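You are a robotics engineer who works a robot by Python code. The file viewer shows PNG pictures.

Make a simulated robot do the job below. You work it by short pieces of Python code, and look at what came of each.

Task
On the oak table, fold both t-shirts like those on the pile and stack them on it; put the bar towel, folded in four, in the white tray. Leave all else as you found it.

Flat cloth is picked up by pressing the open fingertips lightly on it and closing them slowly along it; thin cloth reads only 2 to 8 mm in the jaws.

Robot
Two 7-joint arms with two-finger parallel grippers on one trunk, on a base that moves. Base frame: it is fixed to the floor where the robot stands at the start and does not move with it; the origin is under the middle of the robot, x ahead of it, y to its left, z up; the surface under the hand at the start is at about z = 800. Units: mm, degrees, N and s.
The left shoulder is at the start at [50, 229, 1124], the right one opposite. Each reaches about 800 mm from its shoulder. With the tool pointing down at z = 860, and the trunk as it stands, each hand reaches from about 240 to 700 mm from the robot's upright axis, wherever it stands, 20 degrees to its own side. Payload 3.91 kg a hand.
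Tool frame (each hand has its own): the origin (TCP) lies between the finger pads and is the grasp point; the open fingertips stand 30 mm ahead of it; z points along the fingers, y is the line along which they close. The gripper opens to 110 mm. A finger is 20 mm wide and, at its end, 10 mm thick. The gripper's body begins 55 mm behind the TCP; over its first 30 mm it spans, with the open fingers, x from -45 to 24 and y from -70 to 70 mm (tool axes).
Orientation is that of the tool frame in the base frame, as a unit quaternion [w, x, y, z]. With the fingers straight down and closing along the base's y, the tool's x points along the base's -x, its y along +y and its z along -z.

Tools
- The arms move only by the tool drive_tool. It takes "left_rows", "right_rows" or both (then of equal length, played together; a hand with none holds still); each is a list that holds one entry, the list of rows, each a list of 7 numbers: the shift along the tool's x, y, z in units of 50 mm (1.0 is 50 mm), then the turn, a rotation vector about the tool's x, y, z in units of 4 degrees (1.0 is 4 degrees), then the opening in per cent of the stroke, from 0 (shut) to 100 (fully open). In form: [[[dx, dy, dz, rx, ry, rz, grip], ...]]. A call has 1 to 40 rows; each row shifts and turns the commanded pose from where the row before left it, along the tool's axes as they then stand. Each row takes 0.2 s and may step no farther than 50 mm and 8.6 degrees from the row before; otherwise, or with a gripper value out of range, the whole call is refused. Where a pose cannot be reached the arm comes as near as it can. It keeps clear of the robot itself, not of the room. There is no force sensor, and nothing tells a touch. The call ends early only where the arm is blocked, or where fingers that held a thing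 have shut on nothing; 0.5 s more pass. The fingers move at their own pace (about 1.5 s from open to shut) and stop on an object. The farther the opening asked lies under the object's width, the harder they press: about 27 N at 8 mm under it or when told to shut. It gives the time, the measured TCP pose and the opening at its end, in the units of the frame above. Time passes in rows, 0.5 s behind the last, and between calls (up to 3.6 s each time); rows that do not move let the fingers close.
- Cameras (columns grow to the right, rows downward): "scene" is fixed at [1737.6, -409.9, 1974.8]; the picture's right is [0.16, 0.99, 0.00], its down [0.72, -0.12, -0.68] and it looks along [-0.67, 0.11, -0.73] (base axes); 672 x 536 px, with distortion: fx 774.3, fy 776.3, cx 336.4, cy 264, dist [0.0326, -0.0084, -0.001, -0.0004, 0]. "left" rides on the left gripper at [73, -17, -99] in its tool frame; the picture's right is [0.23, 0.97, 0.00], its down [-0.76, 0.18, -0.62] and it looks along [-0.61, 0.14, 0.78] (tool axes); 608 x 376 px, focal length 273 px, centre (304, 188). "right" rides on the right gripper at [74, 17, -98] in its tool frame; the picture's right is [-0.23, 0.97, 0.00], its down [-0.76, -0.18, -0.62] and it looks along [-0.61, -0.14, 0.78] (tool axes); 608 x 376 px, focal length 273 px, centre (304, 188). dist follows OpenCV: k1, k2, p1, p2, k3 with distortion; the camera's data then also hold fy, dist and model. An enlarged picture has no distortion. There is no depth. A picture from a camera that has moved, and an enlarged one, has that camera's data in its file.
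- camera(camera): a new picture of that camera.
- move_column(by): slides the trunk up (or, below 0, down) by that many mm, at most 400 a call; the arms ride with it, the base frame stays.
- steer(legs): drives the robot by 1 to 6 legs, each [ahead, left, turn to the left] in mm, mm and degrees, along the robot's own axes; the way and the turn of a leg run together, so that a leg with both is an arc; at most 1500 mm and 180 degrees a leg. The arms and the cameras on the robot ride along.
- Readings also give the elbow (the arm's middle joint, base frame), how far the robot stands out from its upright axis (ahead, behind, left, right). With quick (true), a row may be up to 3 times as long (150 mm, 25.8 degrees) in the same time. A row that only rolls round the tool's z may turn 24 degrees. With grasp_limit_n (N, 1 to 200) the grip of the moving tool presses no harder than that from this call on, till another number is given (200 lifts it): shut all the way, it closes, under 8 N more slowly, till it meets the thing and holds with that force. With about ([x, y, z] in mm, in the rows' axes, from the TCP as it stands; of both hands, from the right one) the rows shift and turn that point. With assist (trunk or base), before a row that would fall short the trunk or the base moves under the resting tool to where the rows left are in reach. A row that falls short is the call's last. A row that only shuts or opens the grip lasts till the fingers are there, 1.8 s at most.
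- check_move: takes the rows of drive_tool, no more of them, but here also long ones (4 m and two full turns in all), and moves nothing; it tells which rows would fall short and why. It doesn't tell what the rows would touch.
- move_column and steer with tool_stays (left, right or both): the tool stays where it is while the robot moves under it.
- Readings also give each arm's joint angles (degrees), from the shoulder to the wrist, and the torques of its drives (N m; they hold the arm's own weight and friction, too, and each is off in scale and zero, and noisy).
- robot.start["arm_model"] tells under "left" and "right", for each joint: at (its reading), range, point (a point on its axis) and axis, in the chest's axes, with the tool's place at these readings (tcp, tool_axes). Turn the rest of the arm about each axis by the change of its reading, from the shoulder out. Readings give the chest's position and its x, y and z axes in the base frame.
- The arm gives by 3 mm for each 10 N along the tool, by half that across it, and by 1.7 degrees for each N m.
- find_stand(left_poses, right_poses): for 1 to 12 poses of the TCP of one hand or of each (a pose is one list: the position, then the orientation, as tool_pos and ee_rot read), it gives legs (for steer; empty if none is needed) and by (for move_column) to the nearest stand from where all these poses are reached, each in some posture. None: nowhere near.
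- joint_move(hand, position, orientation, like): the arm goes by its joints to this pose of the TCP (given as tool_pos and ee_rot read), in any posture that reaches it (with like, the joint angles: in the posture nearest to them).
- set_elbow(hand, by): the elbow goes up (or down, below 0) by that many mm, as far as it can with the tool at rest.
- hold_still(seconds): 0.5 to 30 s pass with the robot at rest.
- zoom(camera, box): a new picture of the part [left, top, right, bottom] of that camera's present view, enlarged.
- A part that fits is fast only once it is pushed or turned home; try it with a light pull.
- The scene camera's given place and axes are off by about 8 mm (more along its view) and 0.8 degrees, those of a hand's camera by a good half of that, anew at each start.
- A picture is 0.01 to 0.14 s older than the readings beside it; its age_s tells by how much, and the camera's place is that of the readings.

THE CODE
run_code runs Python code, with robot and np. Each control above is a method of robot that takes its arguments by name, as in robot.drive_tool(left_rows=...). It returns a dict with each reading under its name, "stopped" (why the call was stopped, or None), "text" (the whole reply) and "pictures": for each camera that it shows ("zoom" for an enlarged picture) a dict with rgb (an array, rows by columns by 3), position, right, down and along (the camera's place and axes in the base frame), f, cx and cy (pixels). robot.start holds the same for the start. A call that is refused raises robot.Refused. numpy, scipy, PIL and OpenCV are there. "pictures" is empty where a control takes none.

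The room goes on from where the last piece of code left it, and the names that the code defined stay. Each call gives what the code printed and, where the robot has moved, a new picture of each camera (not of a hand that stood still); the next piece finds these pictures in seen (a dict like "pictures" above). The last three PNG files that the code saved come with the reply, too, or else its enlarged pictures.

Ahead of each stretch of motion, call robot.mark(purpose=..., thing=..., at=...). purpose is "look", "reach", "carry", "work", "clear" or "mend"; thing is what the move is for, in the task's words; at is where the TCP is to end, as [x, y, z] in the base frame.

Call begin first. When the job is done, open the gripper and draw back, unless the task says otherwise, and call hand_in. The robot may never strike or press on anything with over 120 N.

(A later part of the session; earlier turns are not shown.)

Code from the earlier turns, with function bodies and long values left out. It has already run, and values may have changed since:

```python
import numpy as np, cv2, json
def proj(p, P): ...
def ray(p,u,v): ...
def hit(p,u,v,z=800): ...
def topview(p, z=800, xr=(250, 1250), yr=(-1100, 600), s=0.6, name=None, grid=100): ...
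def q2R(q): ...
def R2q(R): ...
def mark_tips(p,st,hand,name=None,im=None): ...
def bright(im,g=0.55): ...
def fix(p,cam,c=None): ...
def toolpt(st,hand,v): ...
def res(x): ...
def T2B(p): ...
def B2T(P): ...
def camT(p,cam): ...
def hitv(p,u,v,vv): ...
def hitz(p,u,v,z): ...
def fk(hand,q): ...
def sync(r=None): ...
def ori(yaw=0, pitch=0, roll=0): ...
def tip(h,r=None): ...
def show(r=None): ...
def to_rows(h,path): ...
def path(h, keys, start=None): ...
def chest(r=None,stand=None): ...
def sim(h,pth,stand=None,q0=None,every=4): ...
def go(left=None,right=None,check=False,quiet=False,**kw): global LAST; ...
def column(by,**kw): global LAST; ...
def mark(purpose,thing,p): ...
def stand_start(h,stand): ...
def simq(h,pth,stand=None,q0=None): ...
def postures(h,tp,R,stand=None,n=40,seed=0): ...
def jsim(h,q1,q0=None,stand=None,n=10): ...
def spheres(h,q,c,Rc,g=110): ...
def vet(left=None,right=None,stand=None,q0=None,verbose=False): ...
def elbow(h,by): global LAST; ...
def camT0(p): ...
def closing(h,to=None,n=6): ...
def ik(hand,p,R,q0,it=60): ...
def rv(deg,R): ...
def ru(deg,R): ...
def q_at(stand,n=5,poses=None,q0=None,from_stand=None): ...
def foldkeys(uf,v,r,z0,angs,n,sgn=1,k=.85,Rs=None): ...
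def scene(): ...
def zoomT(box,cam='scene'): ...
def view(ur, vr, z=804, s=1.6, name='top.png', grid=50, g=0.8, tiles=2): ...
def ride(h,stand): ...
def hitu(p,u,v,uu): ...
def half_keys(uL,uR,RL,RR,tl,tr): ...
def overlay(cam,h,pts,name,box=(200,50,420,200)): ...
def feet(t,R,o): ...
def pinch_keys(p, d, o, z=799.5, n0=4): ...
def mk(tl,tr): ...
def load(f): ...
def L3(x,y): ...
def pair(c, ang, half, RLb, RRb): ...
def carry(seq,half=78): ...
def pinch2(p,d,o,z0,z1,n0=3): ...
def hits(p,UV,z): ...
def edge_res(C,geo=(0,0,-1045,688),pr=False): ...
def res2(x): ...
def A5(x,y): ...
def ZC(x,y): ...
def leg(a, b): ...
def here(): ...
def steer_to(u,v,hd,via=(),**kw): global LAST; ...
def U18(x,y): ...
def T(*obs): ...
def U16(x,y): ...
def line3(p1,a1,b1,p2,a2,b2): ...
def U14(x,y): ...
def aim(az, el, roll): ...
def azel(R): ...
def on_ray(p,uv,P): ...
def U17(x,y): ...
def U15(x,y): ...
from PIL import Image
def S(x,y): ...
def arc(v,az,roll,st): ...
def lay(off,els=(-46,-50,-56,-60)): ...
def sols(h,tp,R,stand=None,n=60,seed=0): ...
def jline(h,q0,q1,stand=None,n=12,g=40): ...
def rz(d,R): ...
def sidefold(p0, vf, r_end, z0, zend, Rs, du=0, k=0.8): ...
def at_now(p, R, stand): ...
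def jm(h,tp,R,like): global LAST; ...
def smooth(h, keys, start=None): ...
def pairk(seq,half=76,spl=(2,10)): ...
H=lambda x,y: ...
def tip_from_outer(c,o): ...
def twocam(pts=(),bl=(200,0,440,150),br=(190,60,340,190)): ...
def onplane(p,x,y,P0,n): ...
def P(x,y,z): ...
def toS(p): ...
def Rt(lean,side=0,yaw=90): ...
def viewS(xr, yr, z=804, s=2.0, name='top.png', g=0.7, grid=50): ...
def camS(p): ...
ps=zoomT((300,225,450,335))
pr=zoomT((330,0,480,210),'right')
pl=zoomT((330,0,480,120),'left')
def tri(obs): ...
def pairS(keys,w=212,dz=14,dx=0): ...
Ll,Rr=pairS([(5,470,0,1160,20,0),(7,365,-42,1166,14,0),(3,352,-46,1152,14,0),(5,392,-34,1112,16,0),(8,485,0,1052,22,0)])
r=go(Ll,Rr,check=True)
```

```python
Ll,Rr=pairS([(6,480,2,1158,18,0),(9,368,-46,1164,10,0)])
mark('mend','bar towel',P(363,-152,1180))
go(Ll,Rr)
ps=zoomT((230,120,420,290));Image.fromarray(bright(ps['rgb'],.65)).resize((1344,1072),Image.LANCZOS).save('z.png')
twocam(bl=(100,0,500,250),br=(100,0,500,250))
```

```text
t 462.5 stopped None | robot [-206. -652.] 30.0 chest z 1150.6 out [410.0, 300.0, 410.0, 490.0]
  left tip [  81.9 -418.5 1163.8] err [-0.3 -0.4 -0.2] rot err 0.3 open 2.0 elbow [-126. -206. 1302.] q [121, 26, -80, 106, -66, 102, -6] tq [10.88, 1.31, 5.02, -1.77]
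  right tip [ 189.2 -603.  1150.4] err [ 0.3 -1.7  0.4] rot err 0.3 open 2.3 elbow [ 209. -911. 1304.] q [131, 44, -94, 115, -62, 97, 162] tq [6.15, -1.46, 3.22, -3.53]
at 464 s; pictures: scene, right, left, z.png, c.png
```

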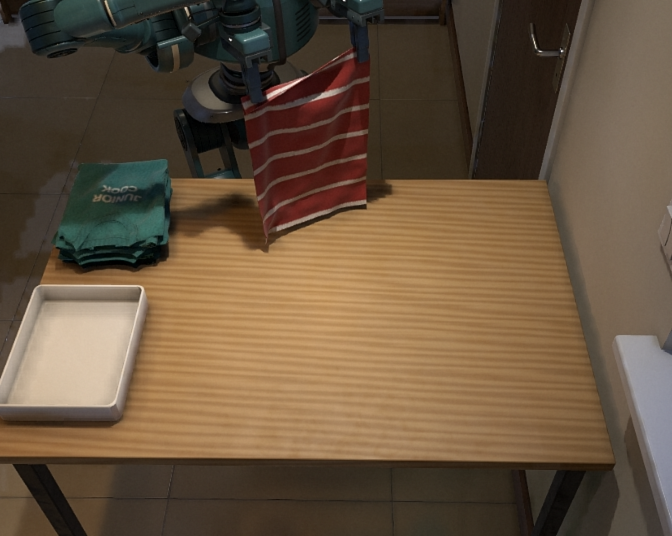

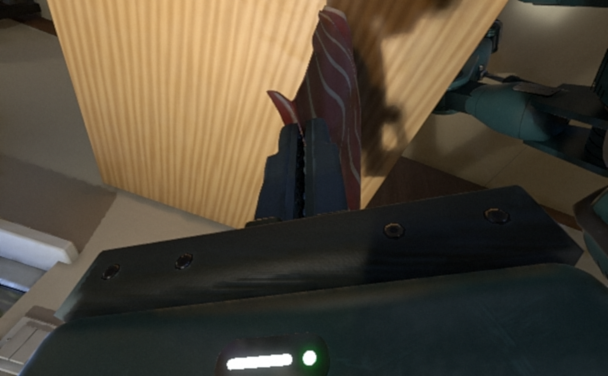

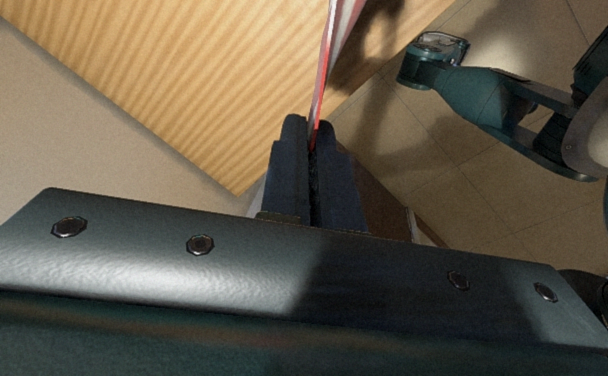

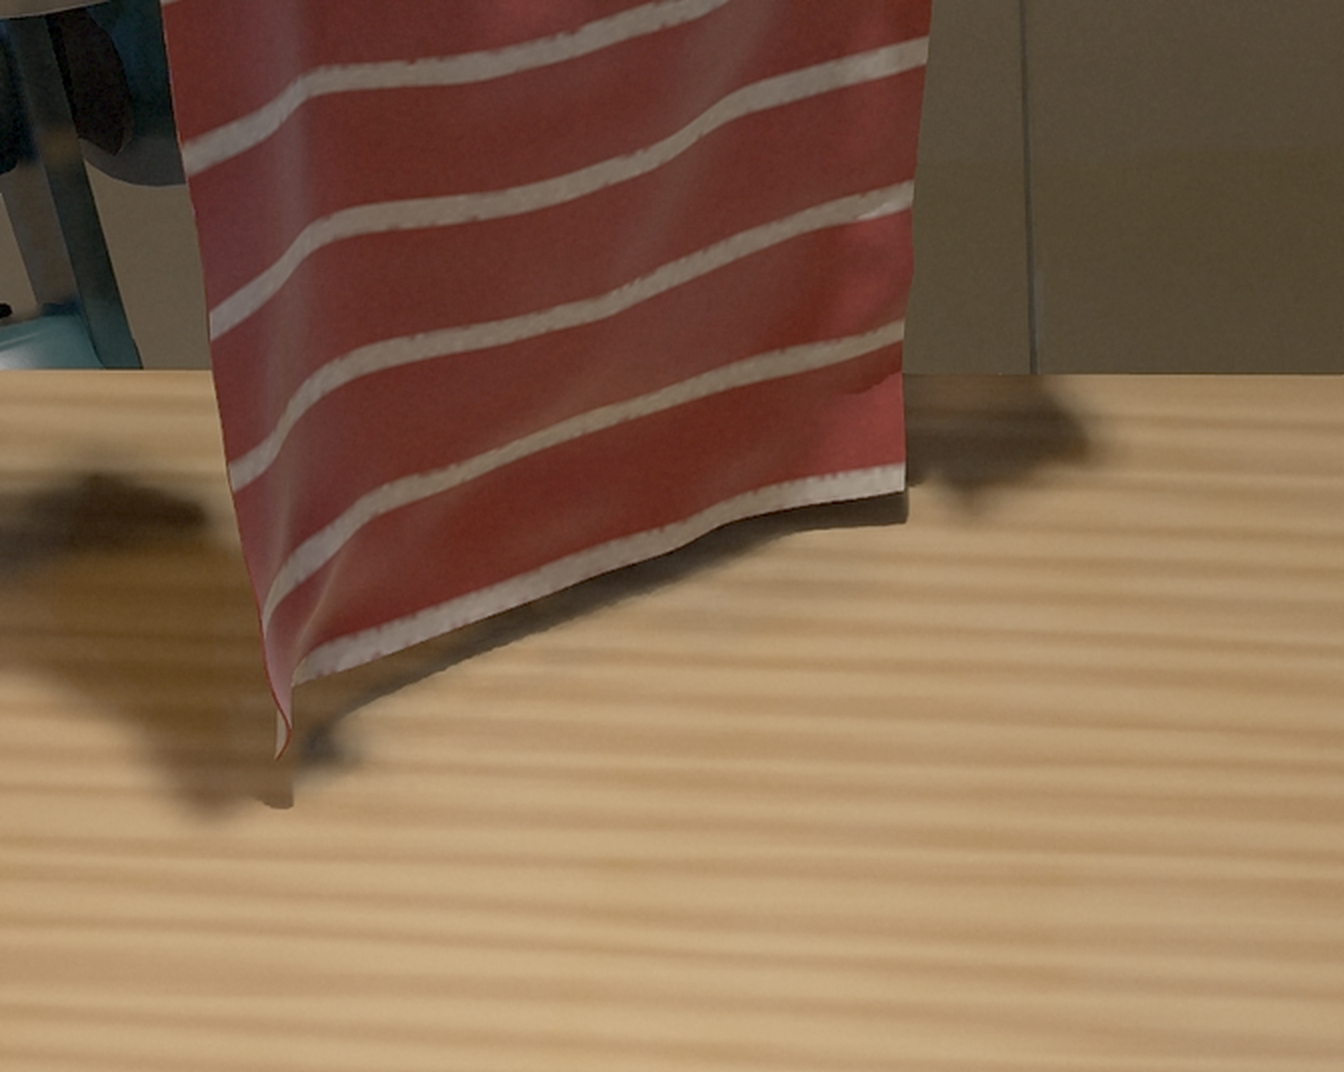

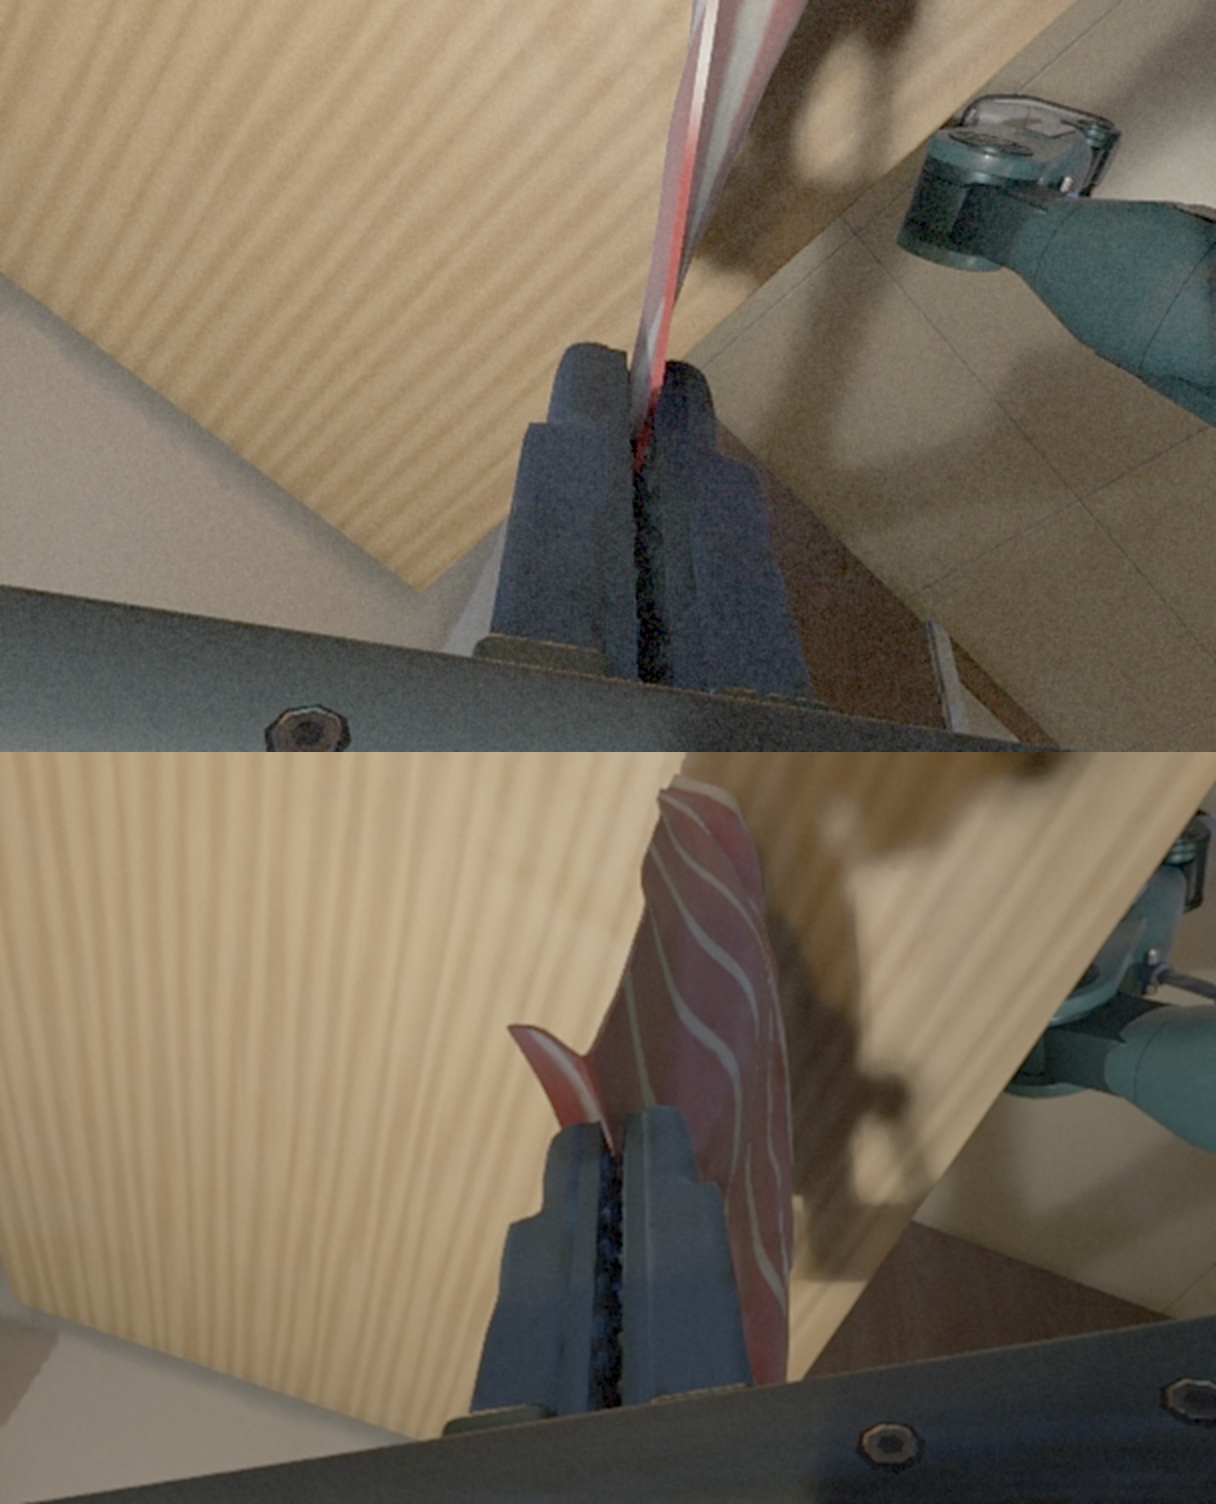

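```python
Ll,Rr=pairS([(3,380,-44,1142,11,0),(4,420,-30,1128,15,0),(4,462,-14,1098,20,0),(5,510,0,1046,24,0)])
mark('work','bar towel',P(498,-106,1060))
go(Ll,Rr)
ps=zoomT((240,130,440,300));Image.fromarray(bright(ps['rgb'],.65)).resize((1344,1072),Image.LANCZOS).save('z.png')
l,r=twocam(bl=(250,0,608,220),br=(250,0,608,220))
```

```text
t 468.7 stopped None | robot [-206. -652.] 30.0 chest z 1149.2 out [530.0, 300.0, 440.0, 440.0]
  left tip [ 181.1 -307.7 1045.7] err [-0.6 -0.8 -0.3] rot err 0.2 open 2.0 elbow [-134. -169. 1228.] q [107, 34, -93, 106, -97, 85, -18] tq [13.85, 0.65, 6.36, -0.24]
  right tip [ 288.  -491.1 1031.6] err [-0.4 -1.  -0.4] rot err 0.3 open 2.3 elbow [ 243. -833. 1259.] q [115, 33, -105, 106, -93, 76, 163] tq [9.03, 0.34, 4.2, -1.86]
at 469 s; pictures: scene, right, left, z.png, c.png
```

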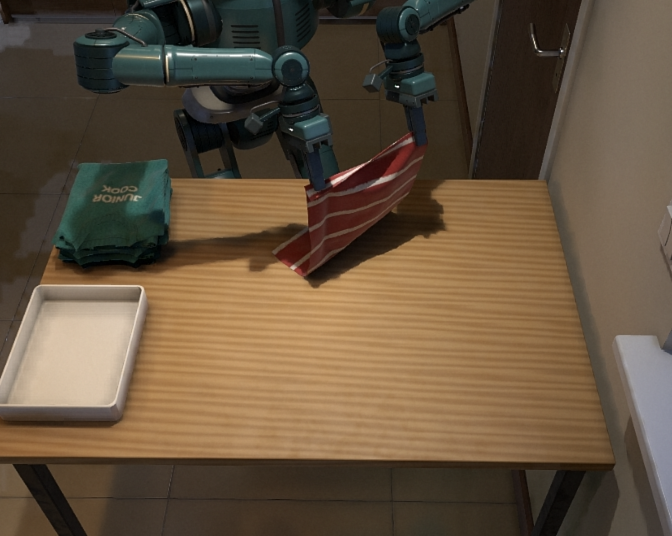

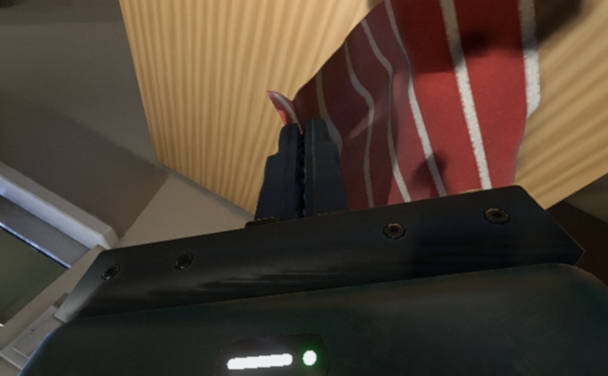

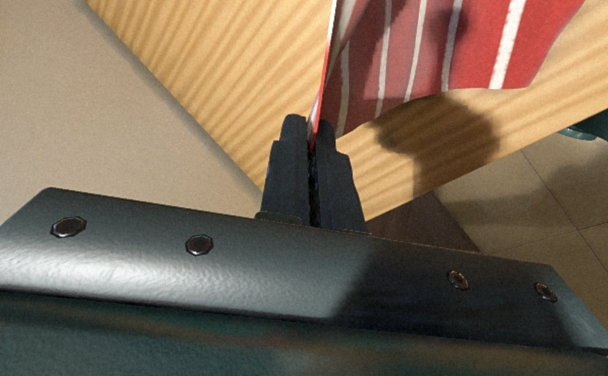

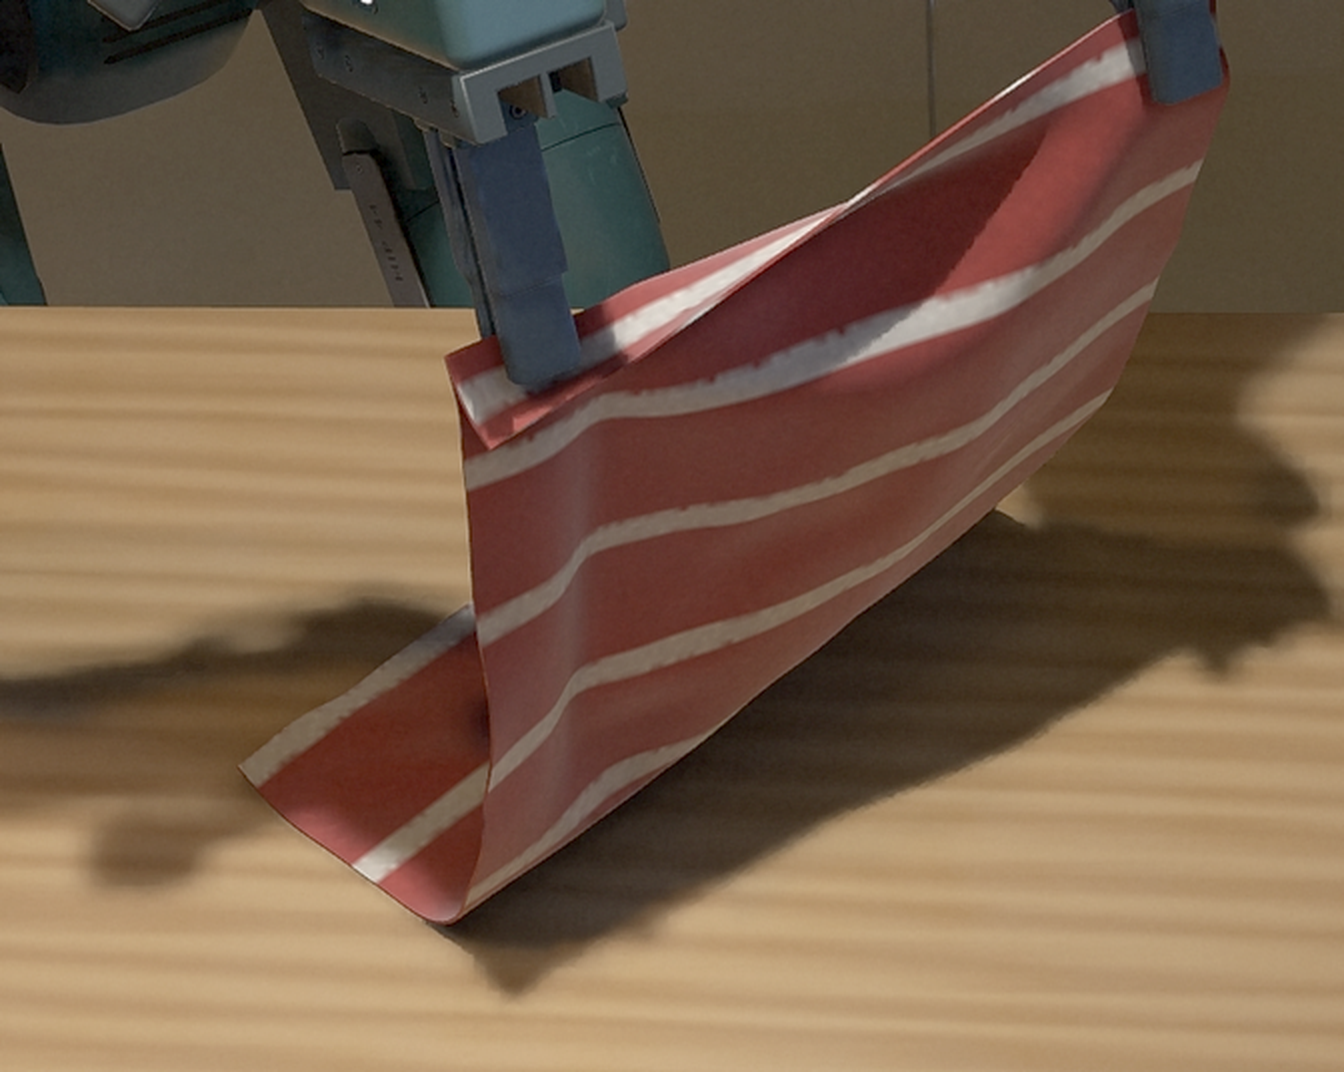

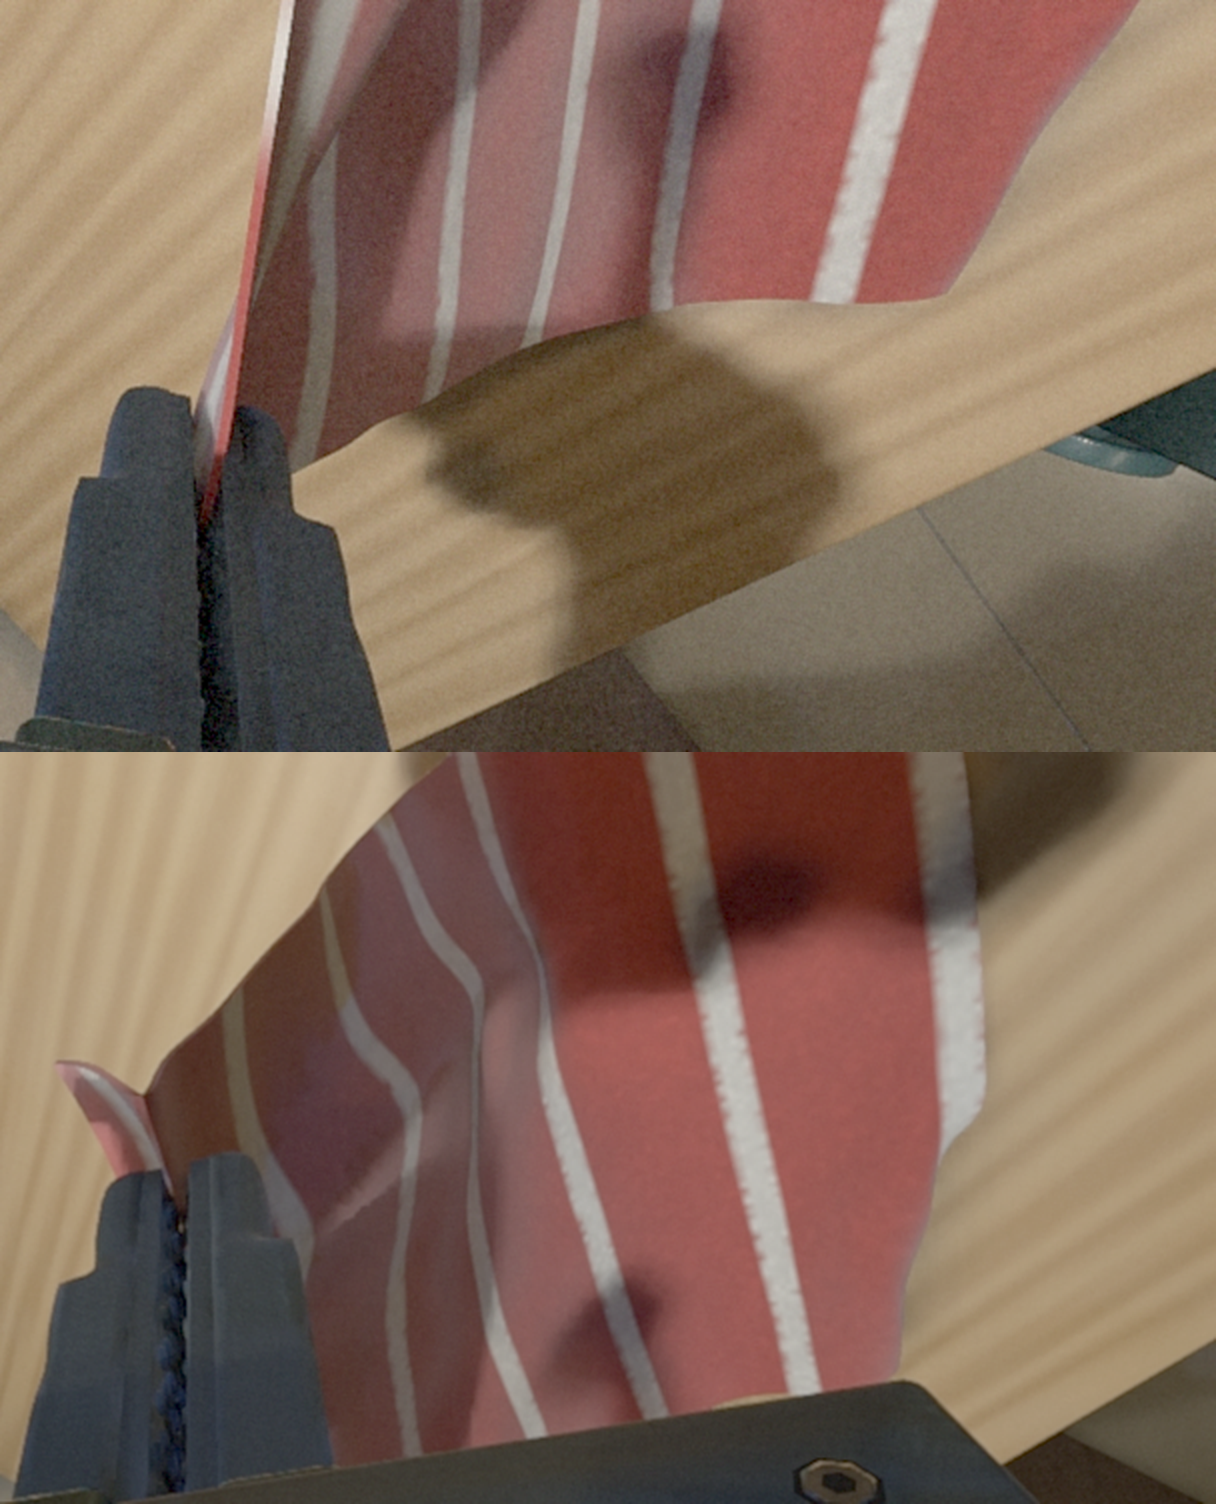

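```python
def handtop(xr,yr,z=804,s=3,grid=20,bl=(200,0,608,250),br=(200,0,608,250),name='ht.png',g=.6):
    ims=[]
    for cam,b in (('left',bl),('right',br)):
        p=zoomT(b,cam);ims.append(bright(np.array(topview(camS(p),z=z,xr=xr,yr=yr,s=s,grid=grid)),g))
    Image.fromarray(np.vstack(ims)).save(name)
handtop((340,540),(-180,180))
viewS((340,540),(-180,180),s=3,grid=20)
```

```text
at 469 s; pictures: ht.png, top.png
```

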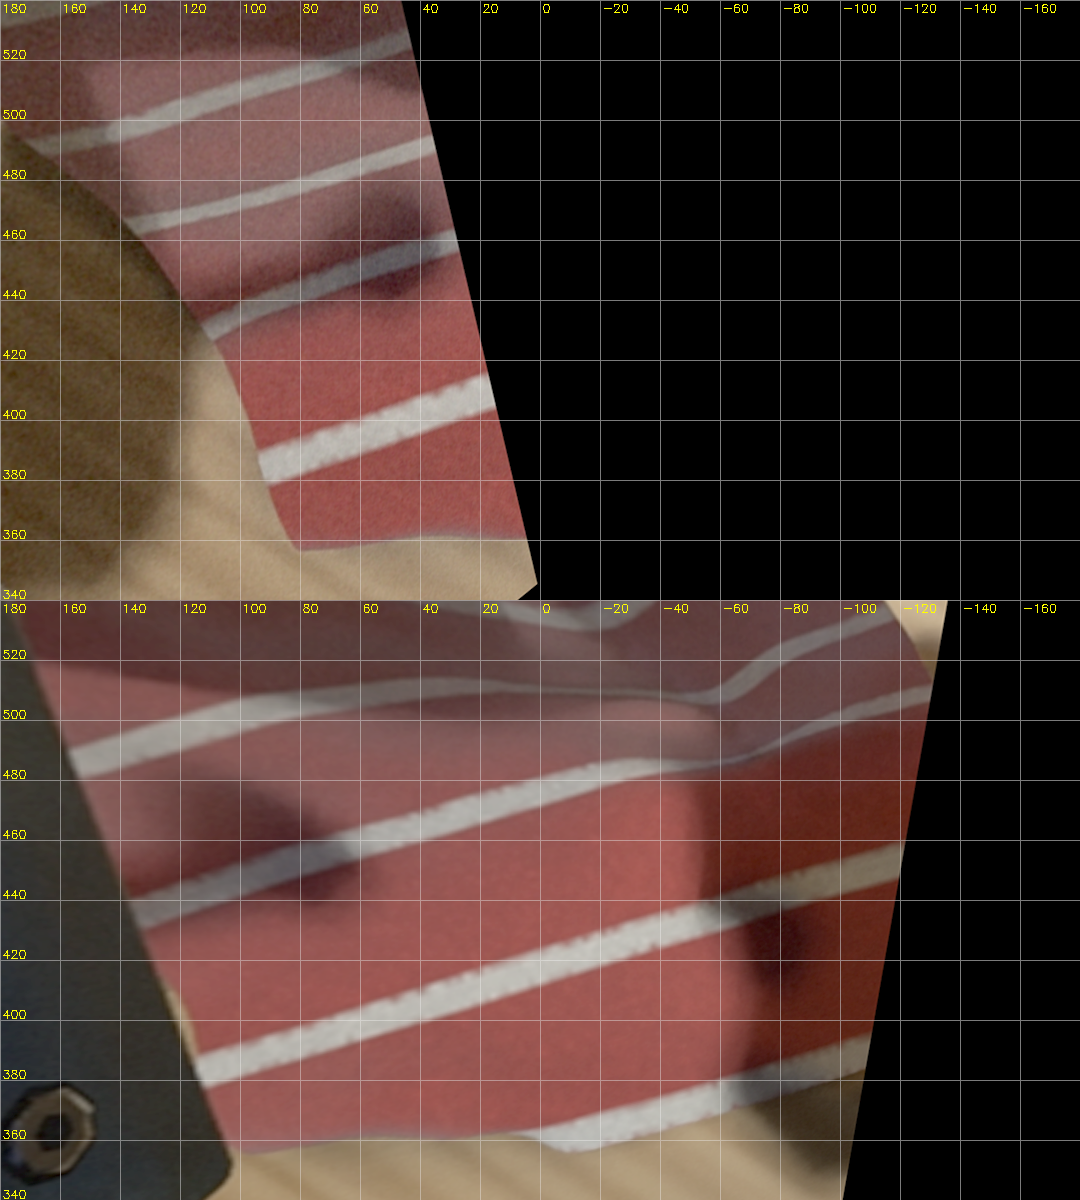

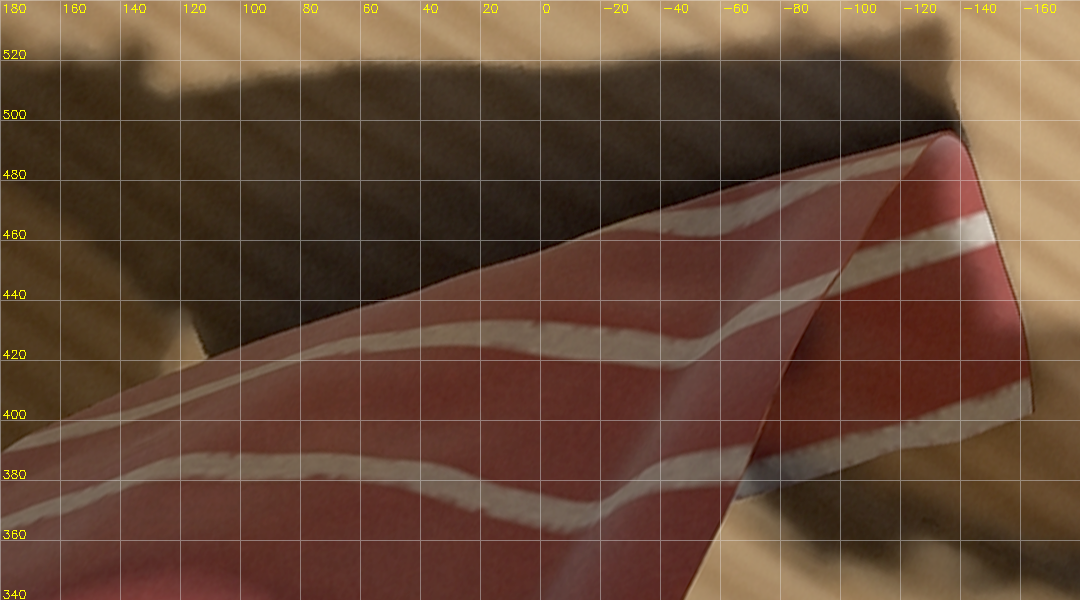

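```python
Ll,Rr=pairS([(5,575,-6,1025,27,0),(6,645,-10,982,30,0)])
q=vet(Ll,Rr)
r=go(Ll,Rr,check=True)
if 'every row' in r['text']:
    mark('work','bar towel',P(630,-116,994))
    go(Ll,Rr)
    handtop((380,600),(-180,180))
    viewS((380,660),(-180,180),s=3,grid=20)
```

```text
ik err L/R [0.  0.2] | clear hands 74@8 wall 136@0 handle/sill 196 table 211 | joint margin [31. 11.]
  end q [  98.   22.  -98.   77. -107.   70.  -31.] [  76.   22.  -65.   78. -130.   86.  139.] elbows [ -74. -201. 1186.] [ 251. -770. 1084.]
max step 13.9 mm 0.6 deg
every row is in reach
t 472.1 stopped None | robot [-206. -652.] 30.0 chest z 1148.7 out [660.0, 300.0, 400.0, 410.0]
  left tip [ 303.7 -249.2  982.4] err [ 0.3 -1.6  0.4] rot err 0.5 open 2.0 elbow [ -75. -200. 1183.] q [97, 22, -97, 77, -108, 70, -31] tq [16.96, 1.67, 6.07, 0.11]
  right tip [ 410.  -431.8  968.4] err [-0.1 -1.   0.4] rot err 0.3 open 2.3 elbow [ 254. -777. 1208.] q [103, 24, -109, 78, -102, 63, 150] tq [10.87, 0.52, 3.97, -1.95]
at 473 s; pictures: scene, right, left, ht.png, top.png
```

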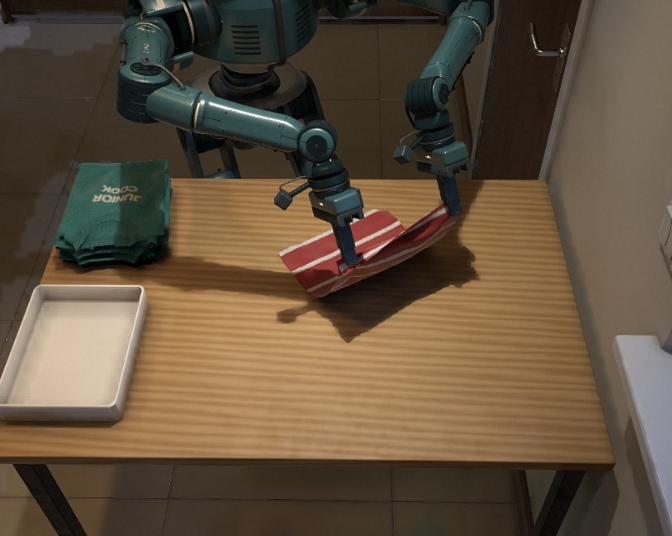

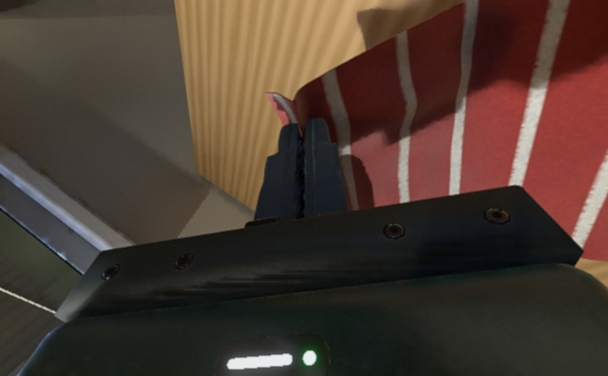

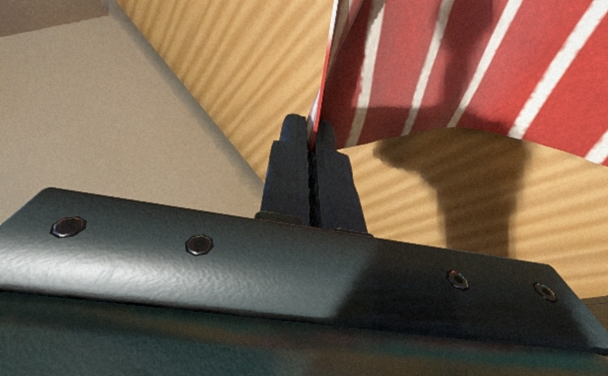

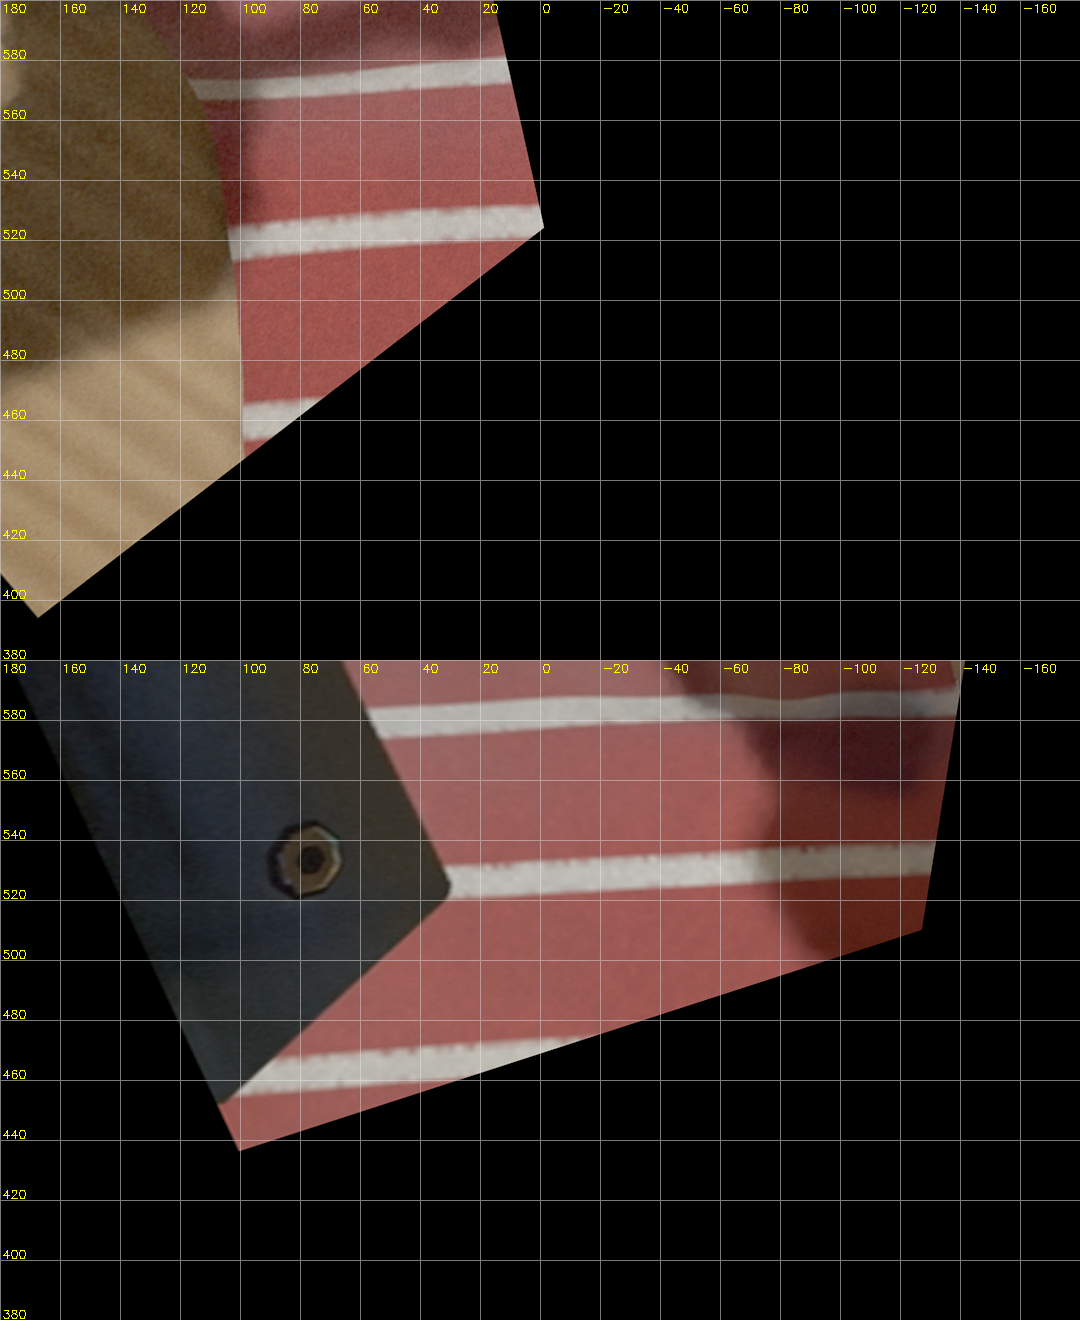

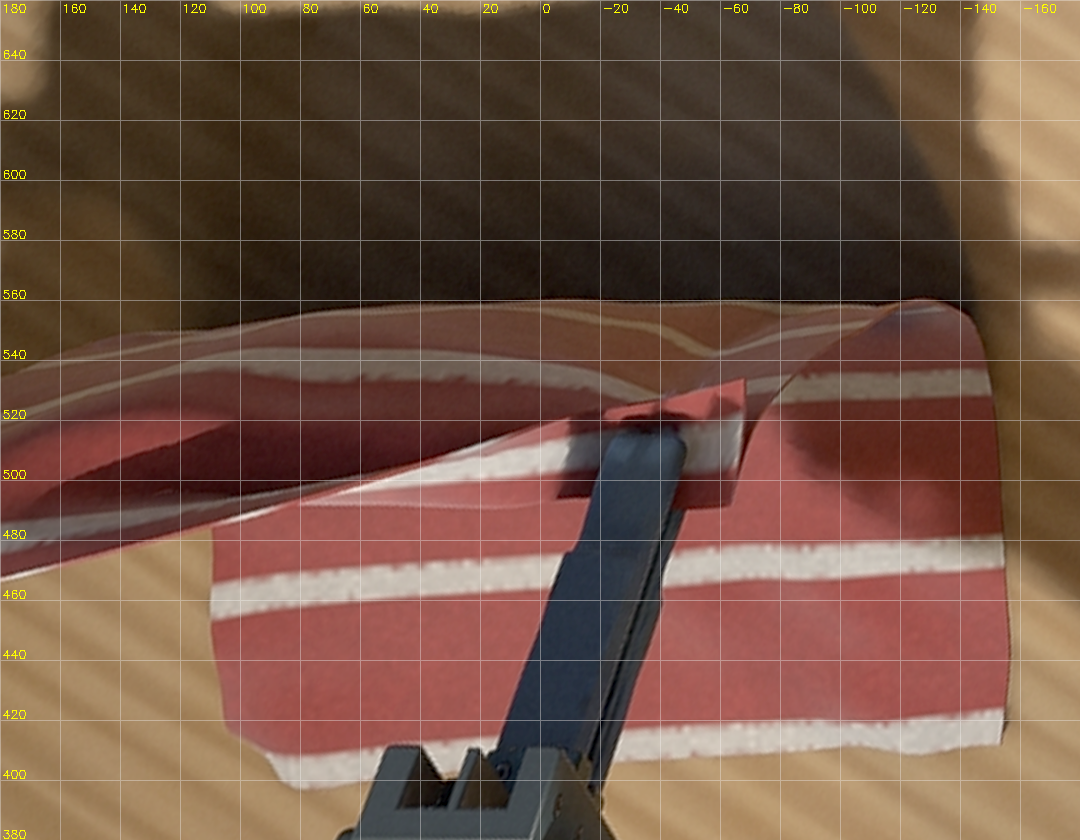

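```python
Ll=path('left',[(7,P(697,82,980),Rt(36,0,90),0)])
Rr=path('right',[(7,P(690,-130,966),Rt(36,0,90),0)])
q=vet(Ll,Rr)
r=go(Ll,Rr,check=True)
if 'every row' in r['text']:
    mark('work','bar towel',P(672,-130,990))
    go(Ll,Rr)
    viewS((400,680),(-190,170),s=3,grid=20)
    handtop((440,680),(-190,170))
```

```text
ik err L/R [0.1 0.1] | clear hands 73@6 wall 168@0 handle/sill 199 table 200 | joint margin [38. 24.]
  end q [  95.   15.  -98.   64. -112.   64.  -34.] [  79.   22.  -73.   71. -130.   74.  137.] elbows [ -48. -225. 1173.] [ 254. -769. 1101.]
max step 7.4 mm 0.9 deg
every row is in reach
t 474.3 stopped None | robot [-206. -652.] 30.0 chest z 1149.5 out [710.0, 300.0, 360.0, 400.0]
  left tip [ 355.6 -234.8  980.8] err [ 0.2 -1.3  0.8] rot err 0.3 open 2.0 elbow [ -48. -226. 1177.] q [96, 15, -99, 64, -111, 63, -34] tq [17.28, 1.31, 5.6, -0.21]
  right tip [ 456.  -421.1  965.5] err [-0.  -0.9 -0.5] rot err 0.2 open 2.3 elbow [ 255. -769. 1195.] q [100, 22, -109, 71, -106, 56, 148] tq [11.28, 0.3, 3.86, -2.13]
at 475 s; pictures: scene, right, left, top.png, ht.png
```

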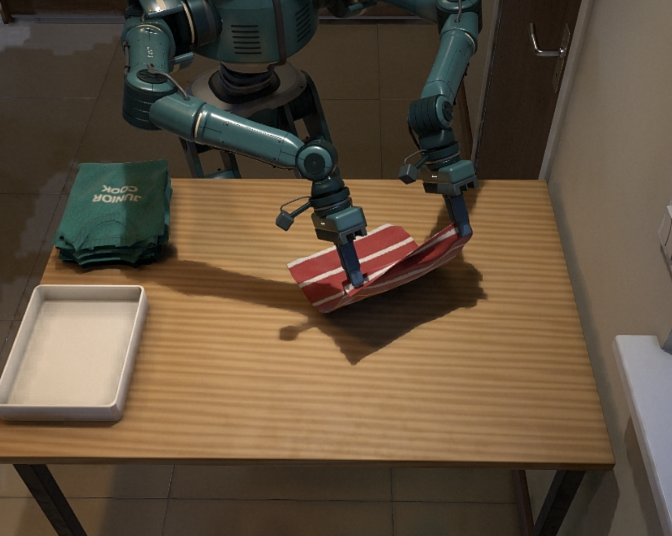

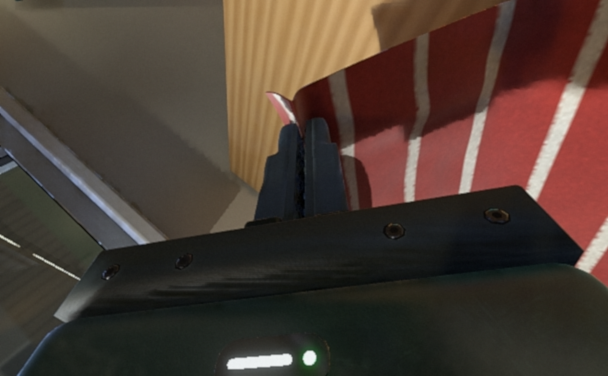

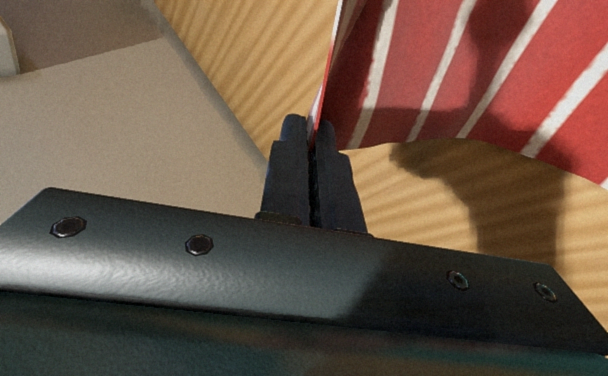

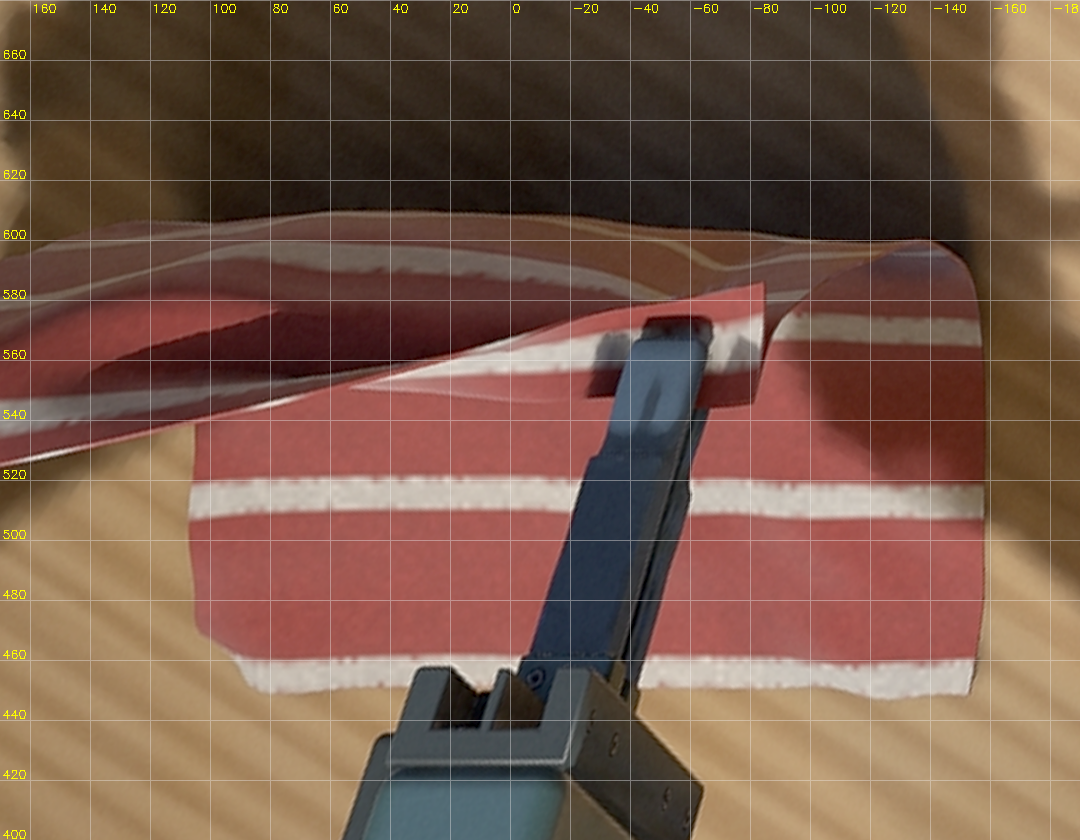

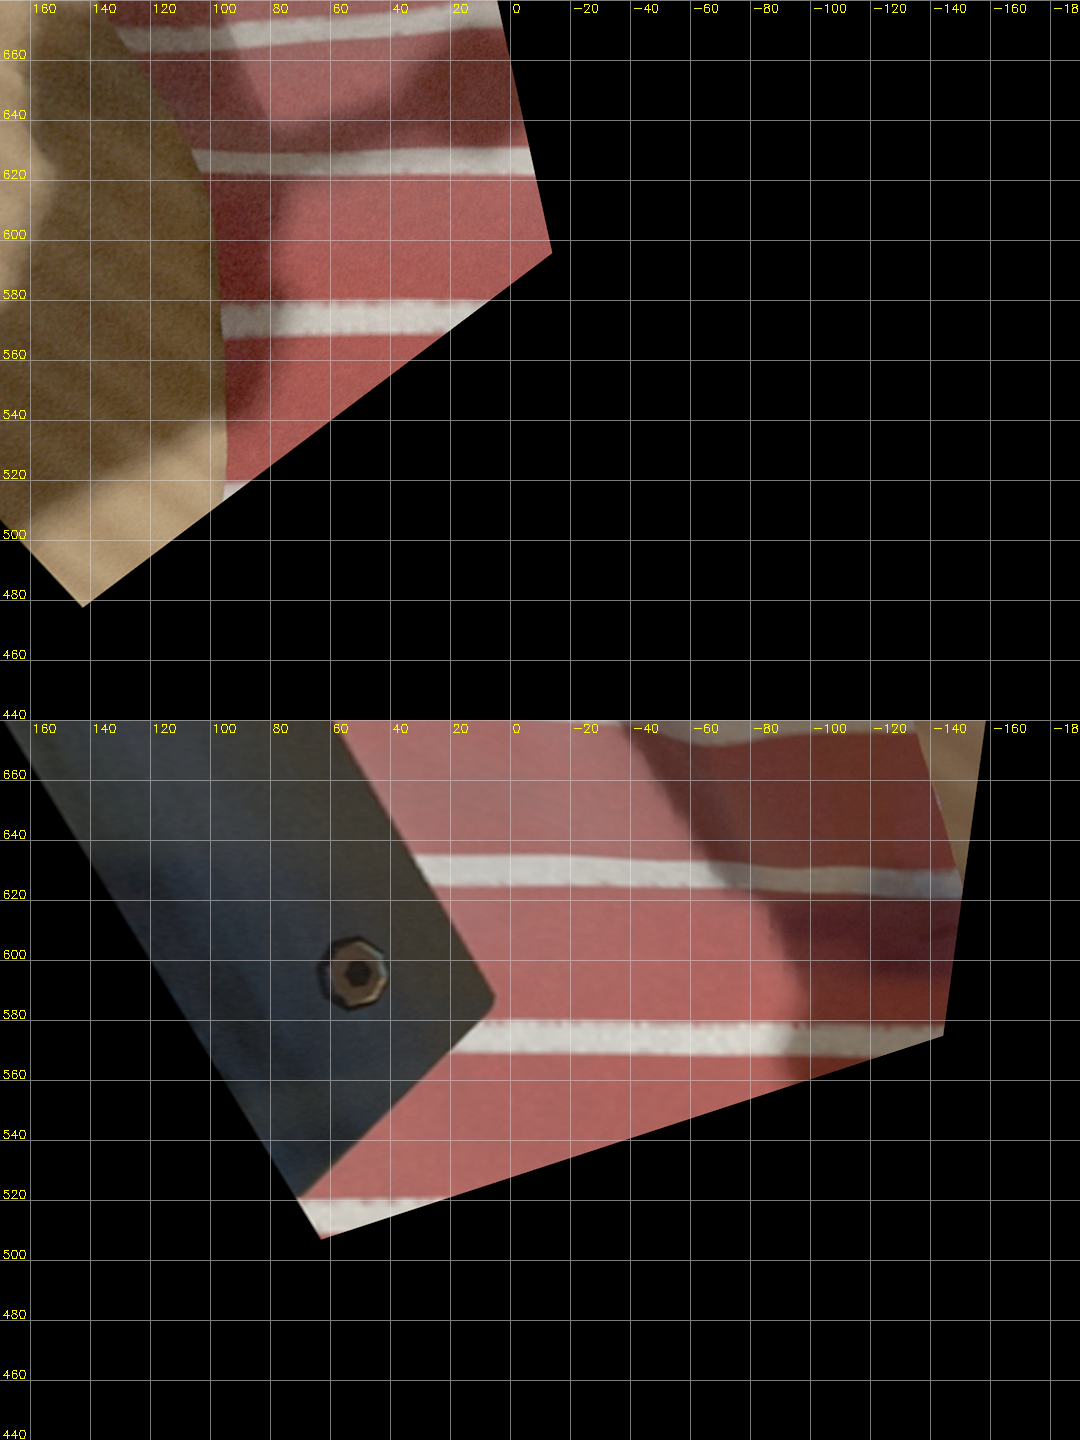

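```python
Ll=path('left',[(4,P(660,82,942),Rt(33,0,90),0),(4,P(595,82,930),Rt(30,0,90),0),(4,P(535,82,890),Rt(27,0,90),0),(5,P(496,82,828),Rt(25,0,90),0)])
Rr=path('right',[(4,P(658,-129,929),Rt(33,0,90),0),(4,P(598,-129,918),Rt(30,0,90),0),(4,P(543,-129,882),Rt(27,0,90),0),(5,P(508,-129,826),Rt(25,0,90),0)])
q=vet(Ll,Rr)
r=go(Ll,Rr,check=True)
if 'every row' in r['text']:
    mark('work','bar towel',P(495,-129,853))
    go(Ll,Rr)
    viewS((420,680),(-190,170),s=3,grid=20)
    twocam(bl=(200,0,480,175),br=(200,0,480,175))
```

```text
ik err L/R [0.2 0.2] | clear hands 72@16 wall 143@14 handle/sill 136 table 76 | joint margin [38. 19.]
  end q [  86.   28. -108.  105. -125.   69.   -1.] [  48.   32.  -60.  106. -145.   89.  149.] elbows [ -99. -179. 1124.] [ 208. -854.  973.]
max step 18.8 mm 0.8 deg
every row is in reach
t 478.4 stopped None | robot [-206. -652.] 30.0 chest z 1149.7 out [520.0, 300.0, 420.0, 460.0]
  left tip [ 182.4 -336.1  827.6] err [ 0.7 -1.5 -0.4] rot err 0.4 open 2.0 elbow [ -98. -180. 1124.] q [86, 28, -108, 106, -126, 69, -1] tq [13.99, 0.45, 6.1, 1.28]
  right tip [ 298.2 -512.5  825.5] err [-0.1 -1.6 -0.5] rot err 0.1 open 2.3 elbow [ 259. -847. 1103.] q [80, 37, -102, 106, -128, 70, 169] tq [9.32, 0.24, 4.08, 0.77]
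at 478 s; pictures: scene, right, left, top.png, c.png
```

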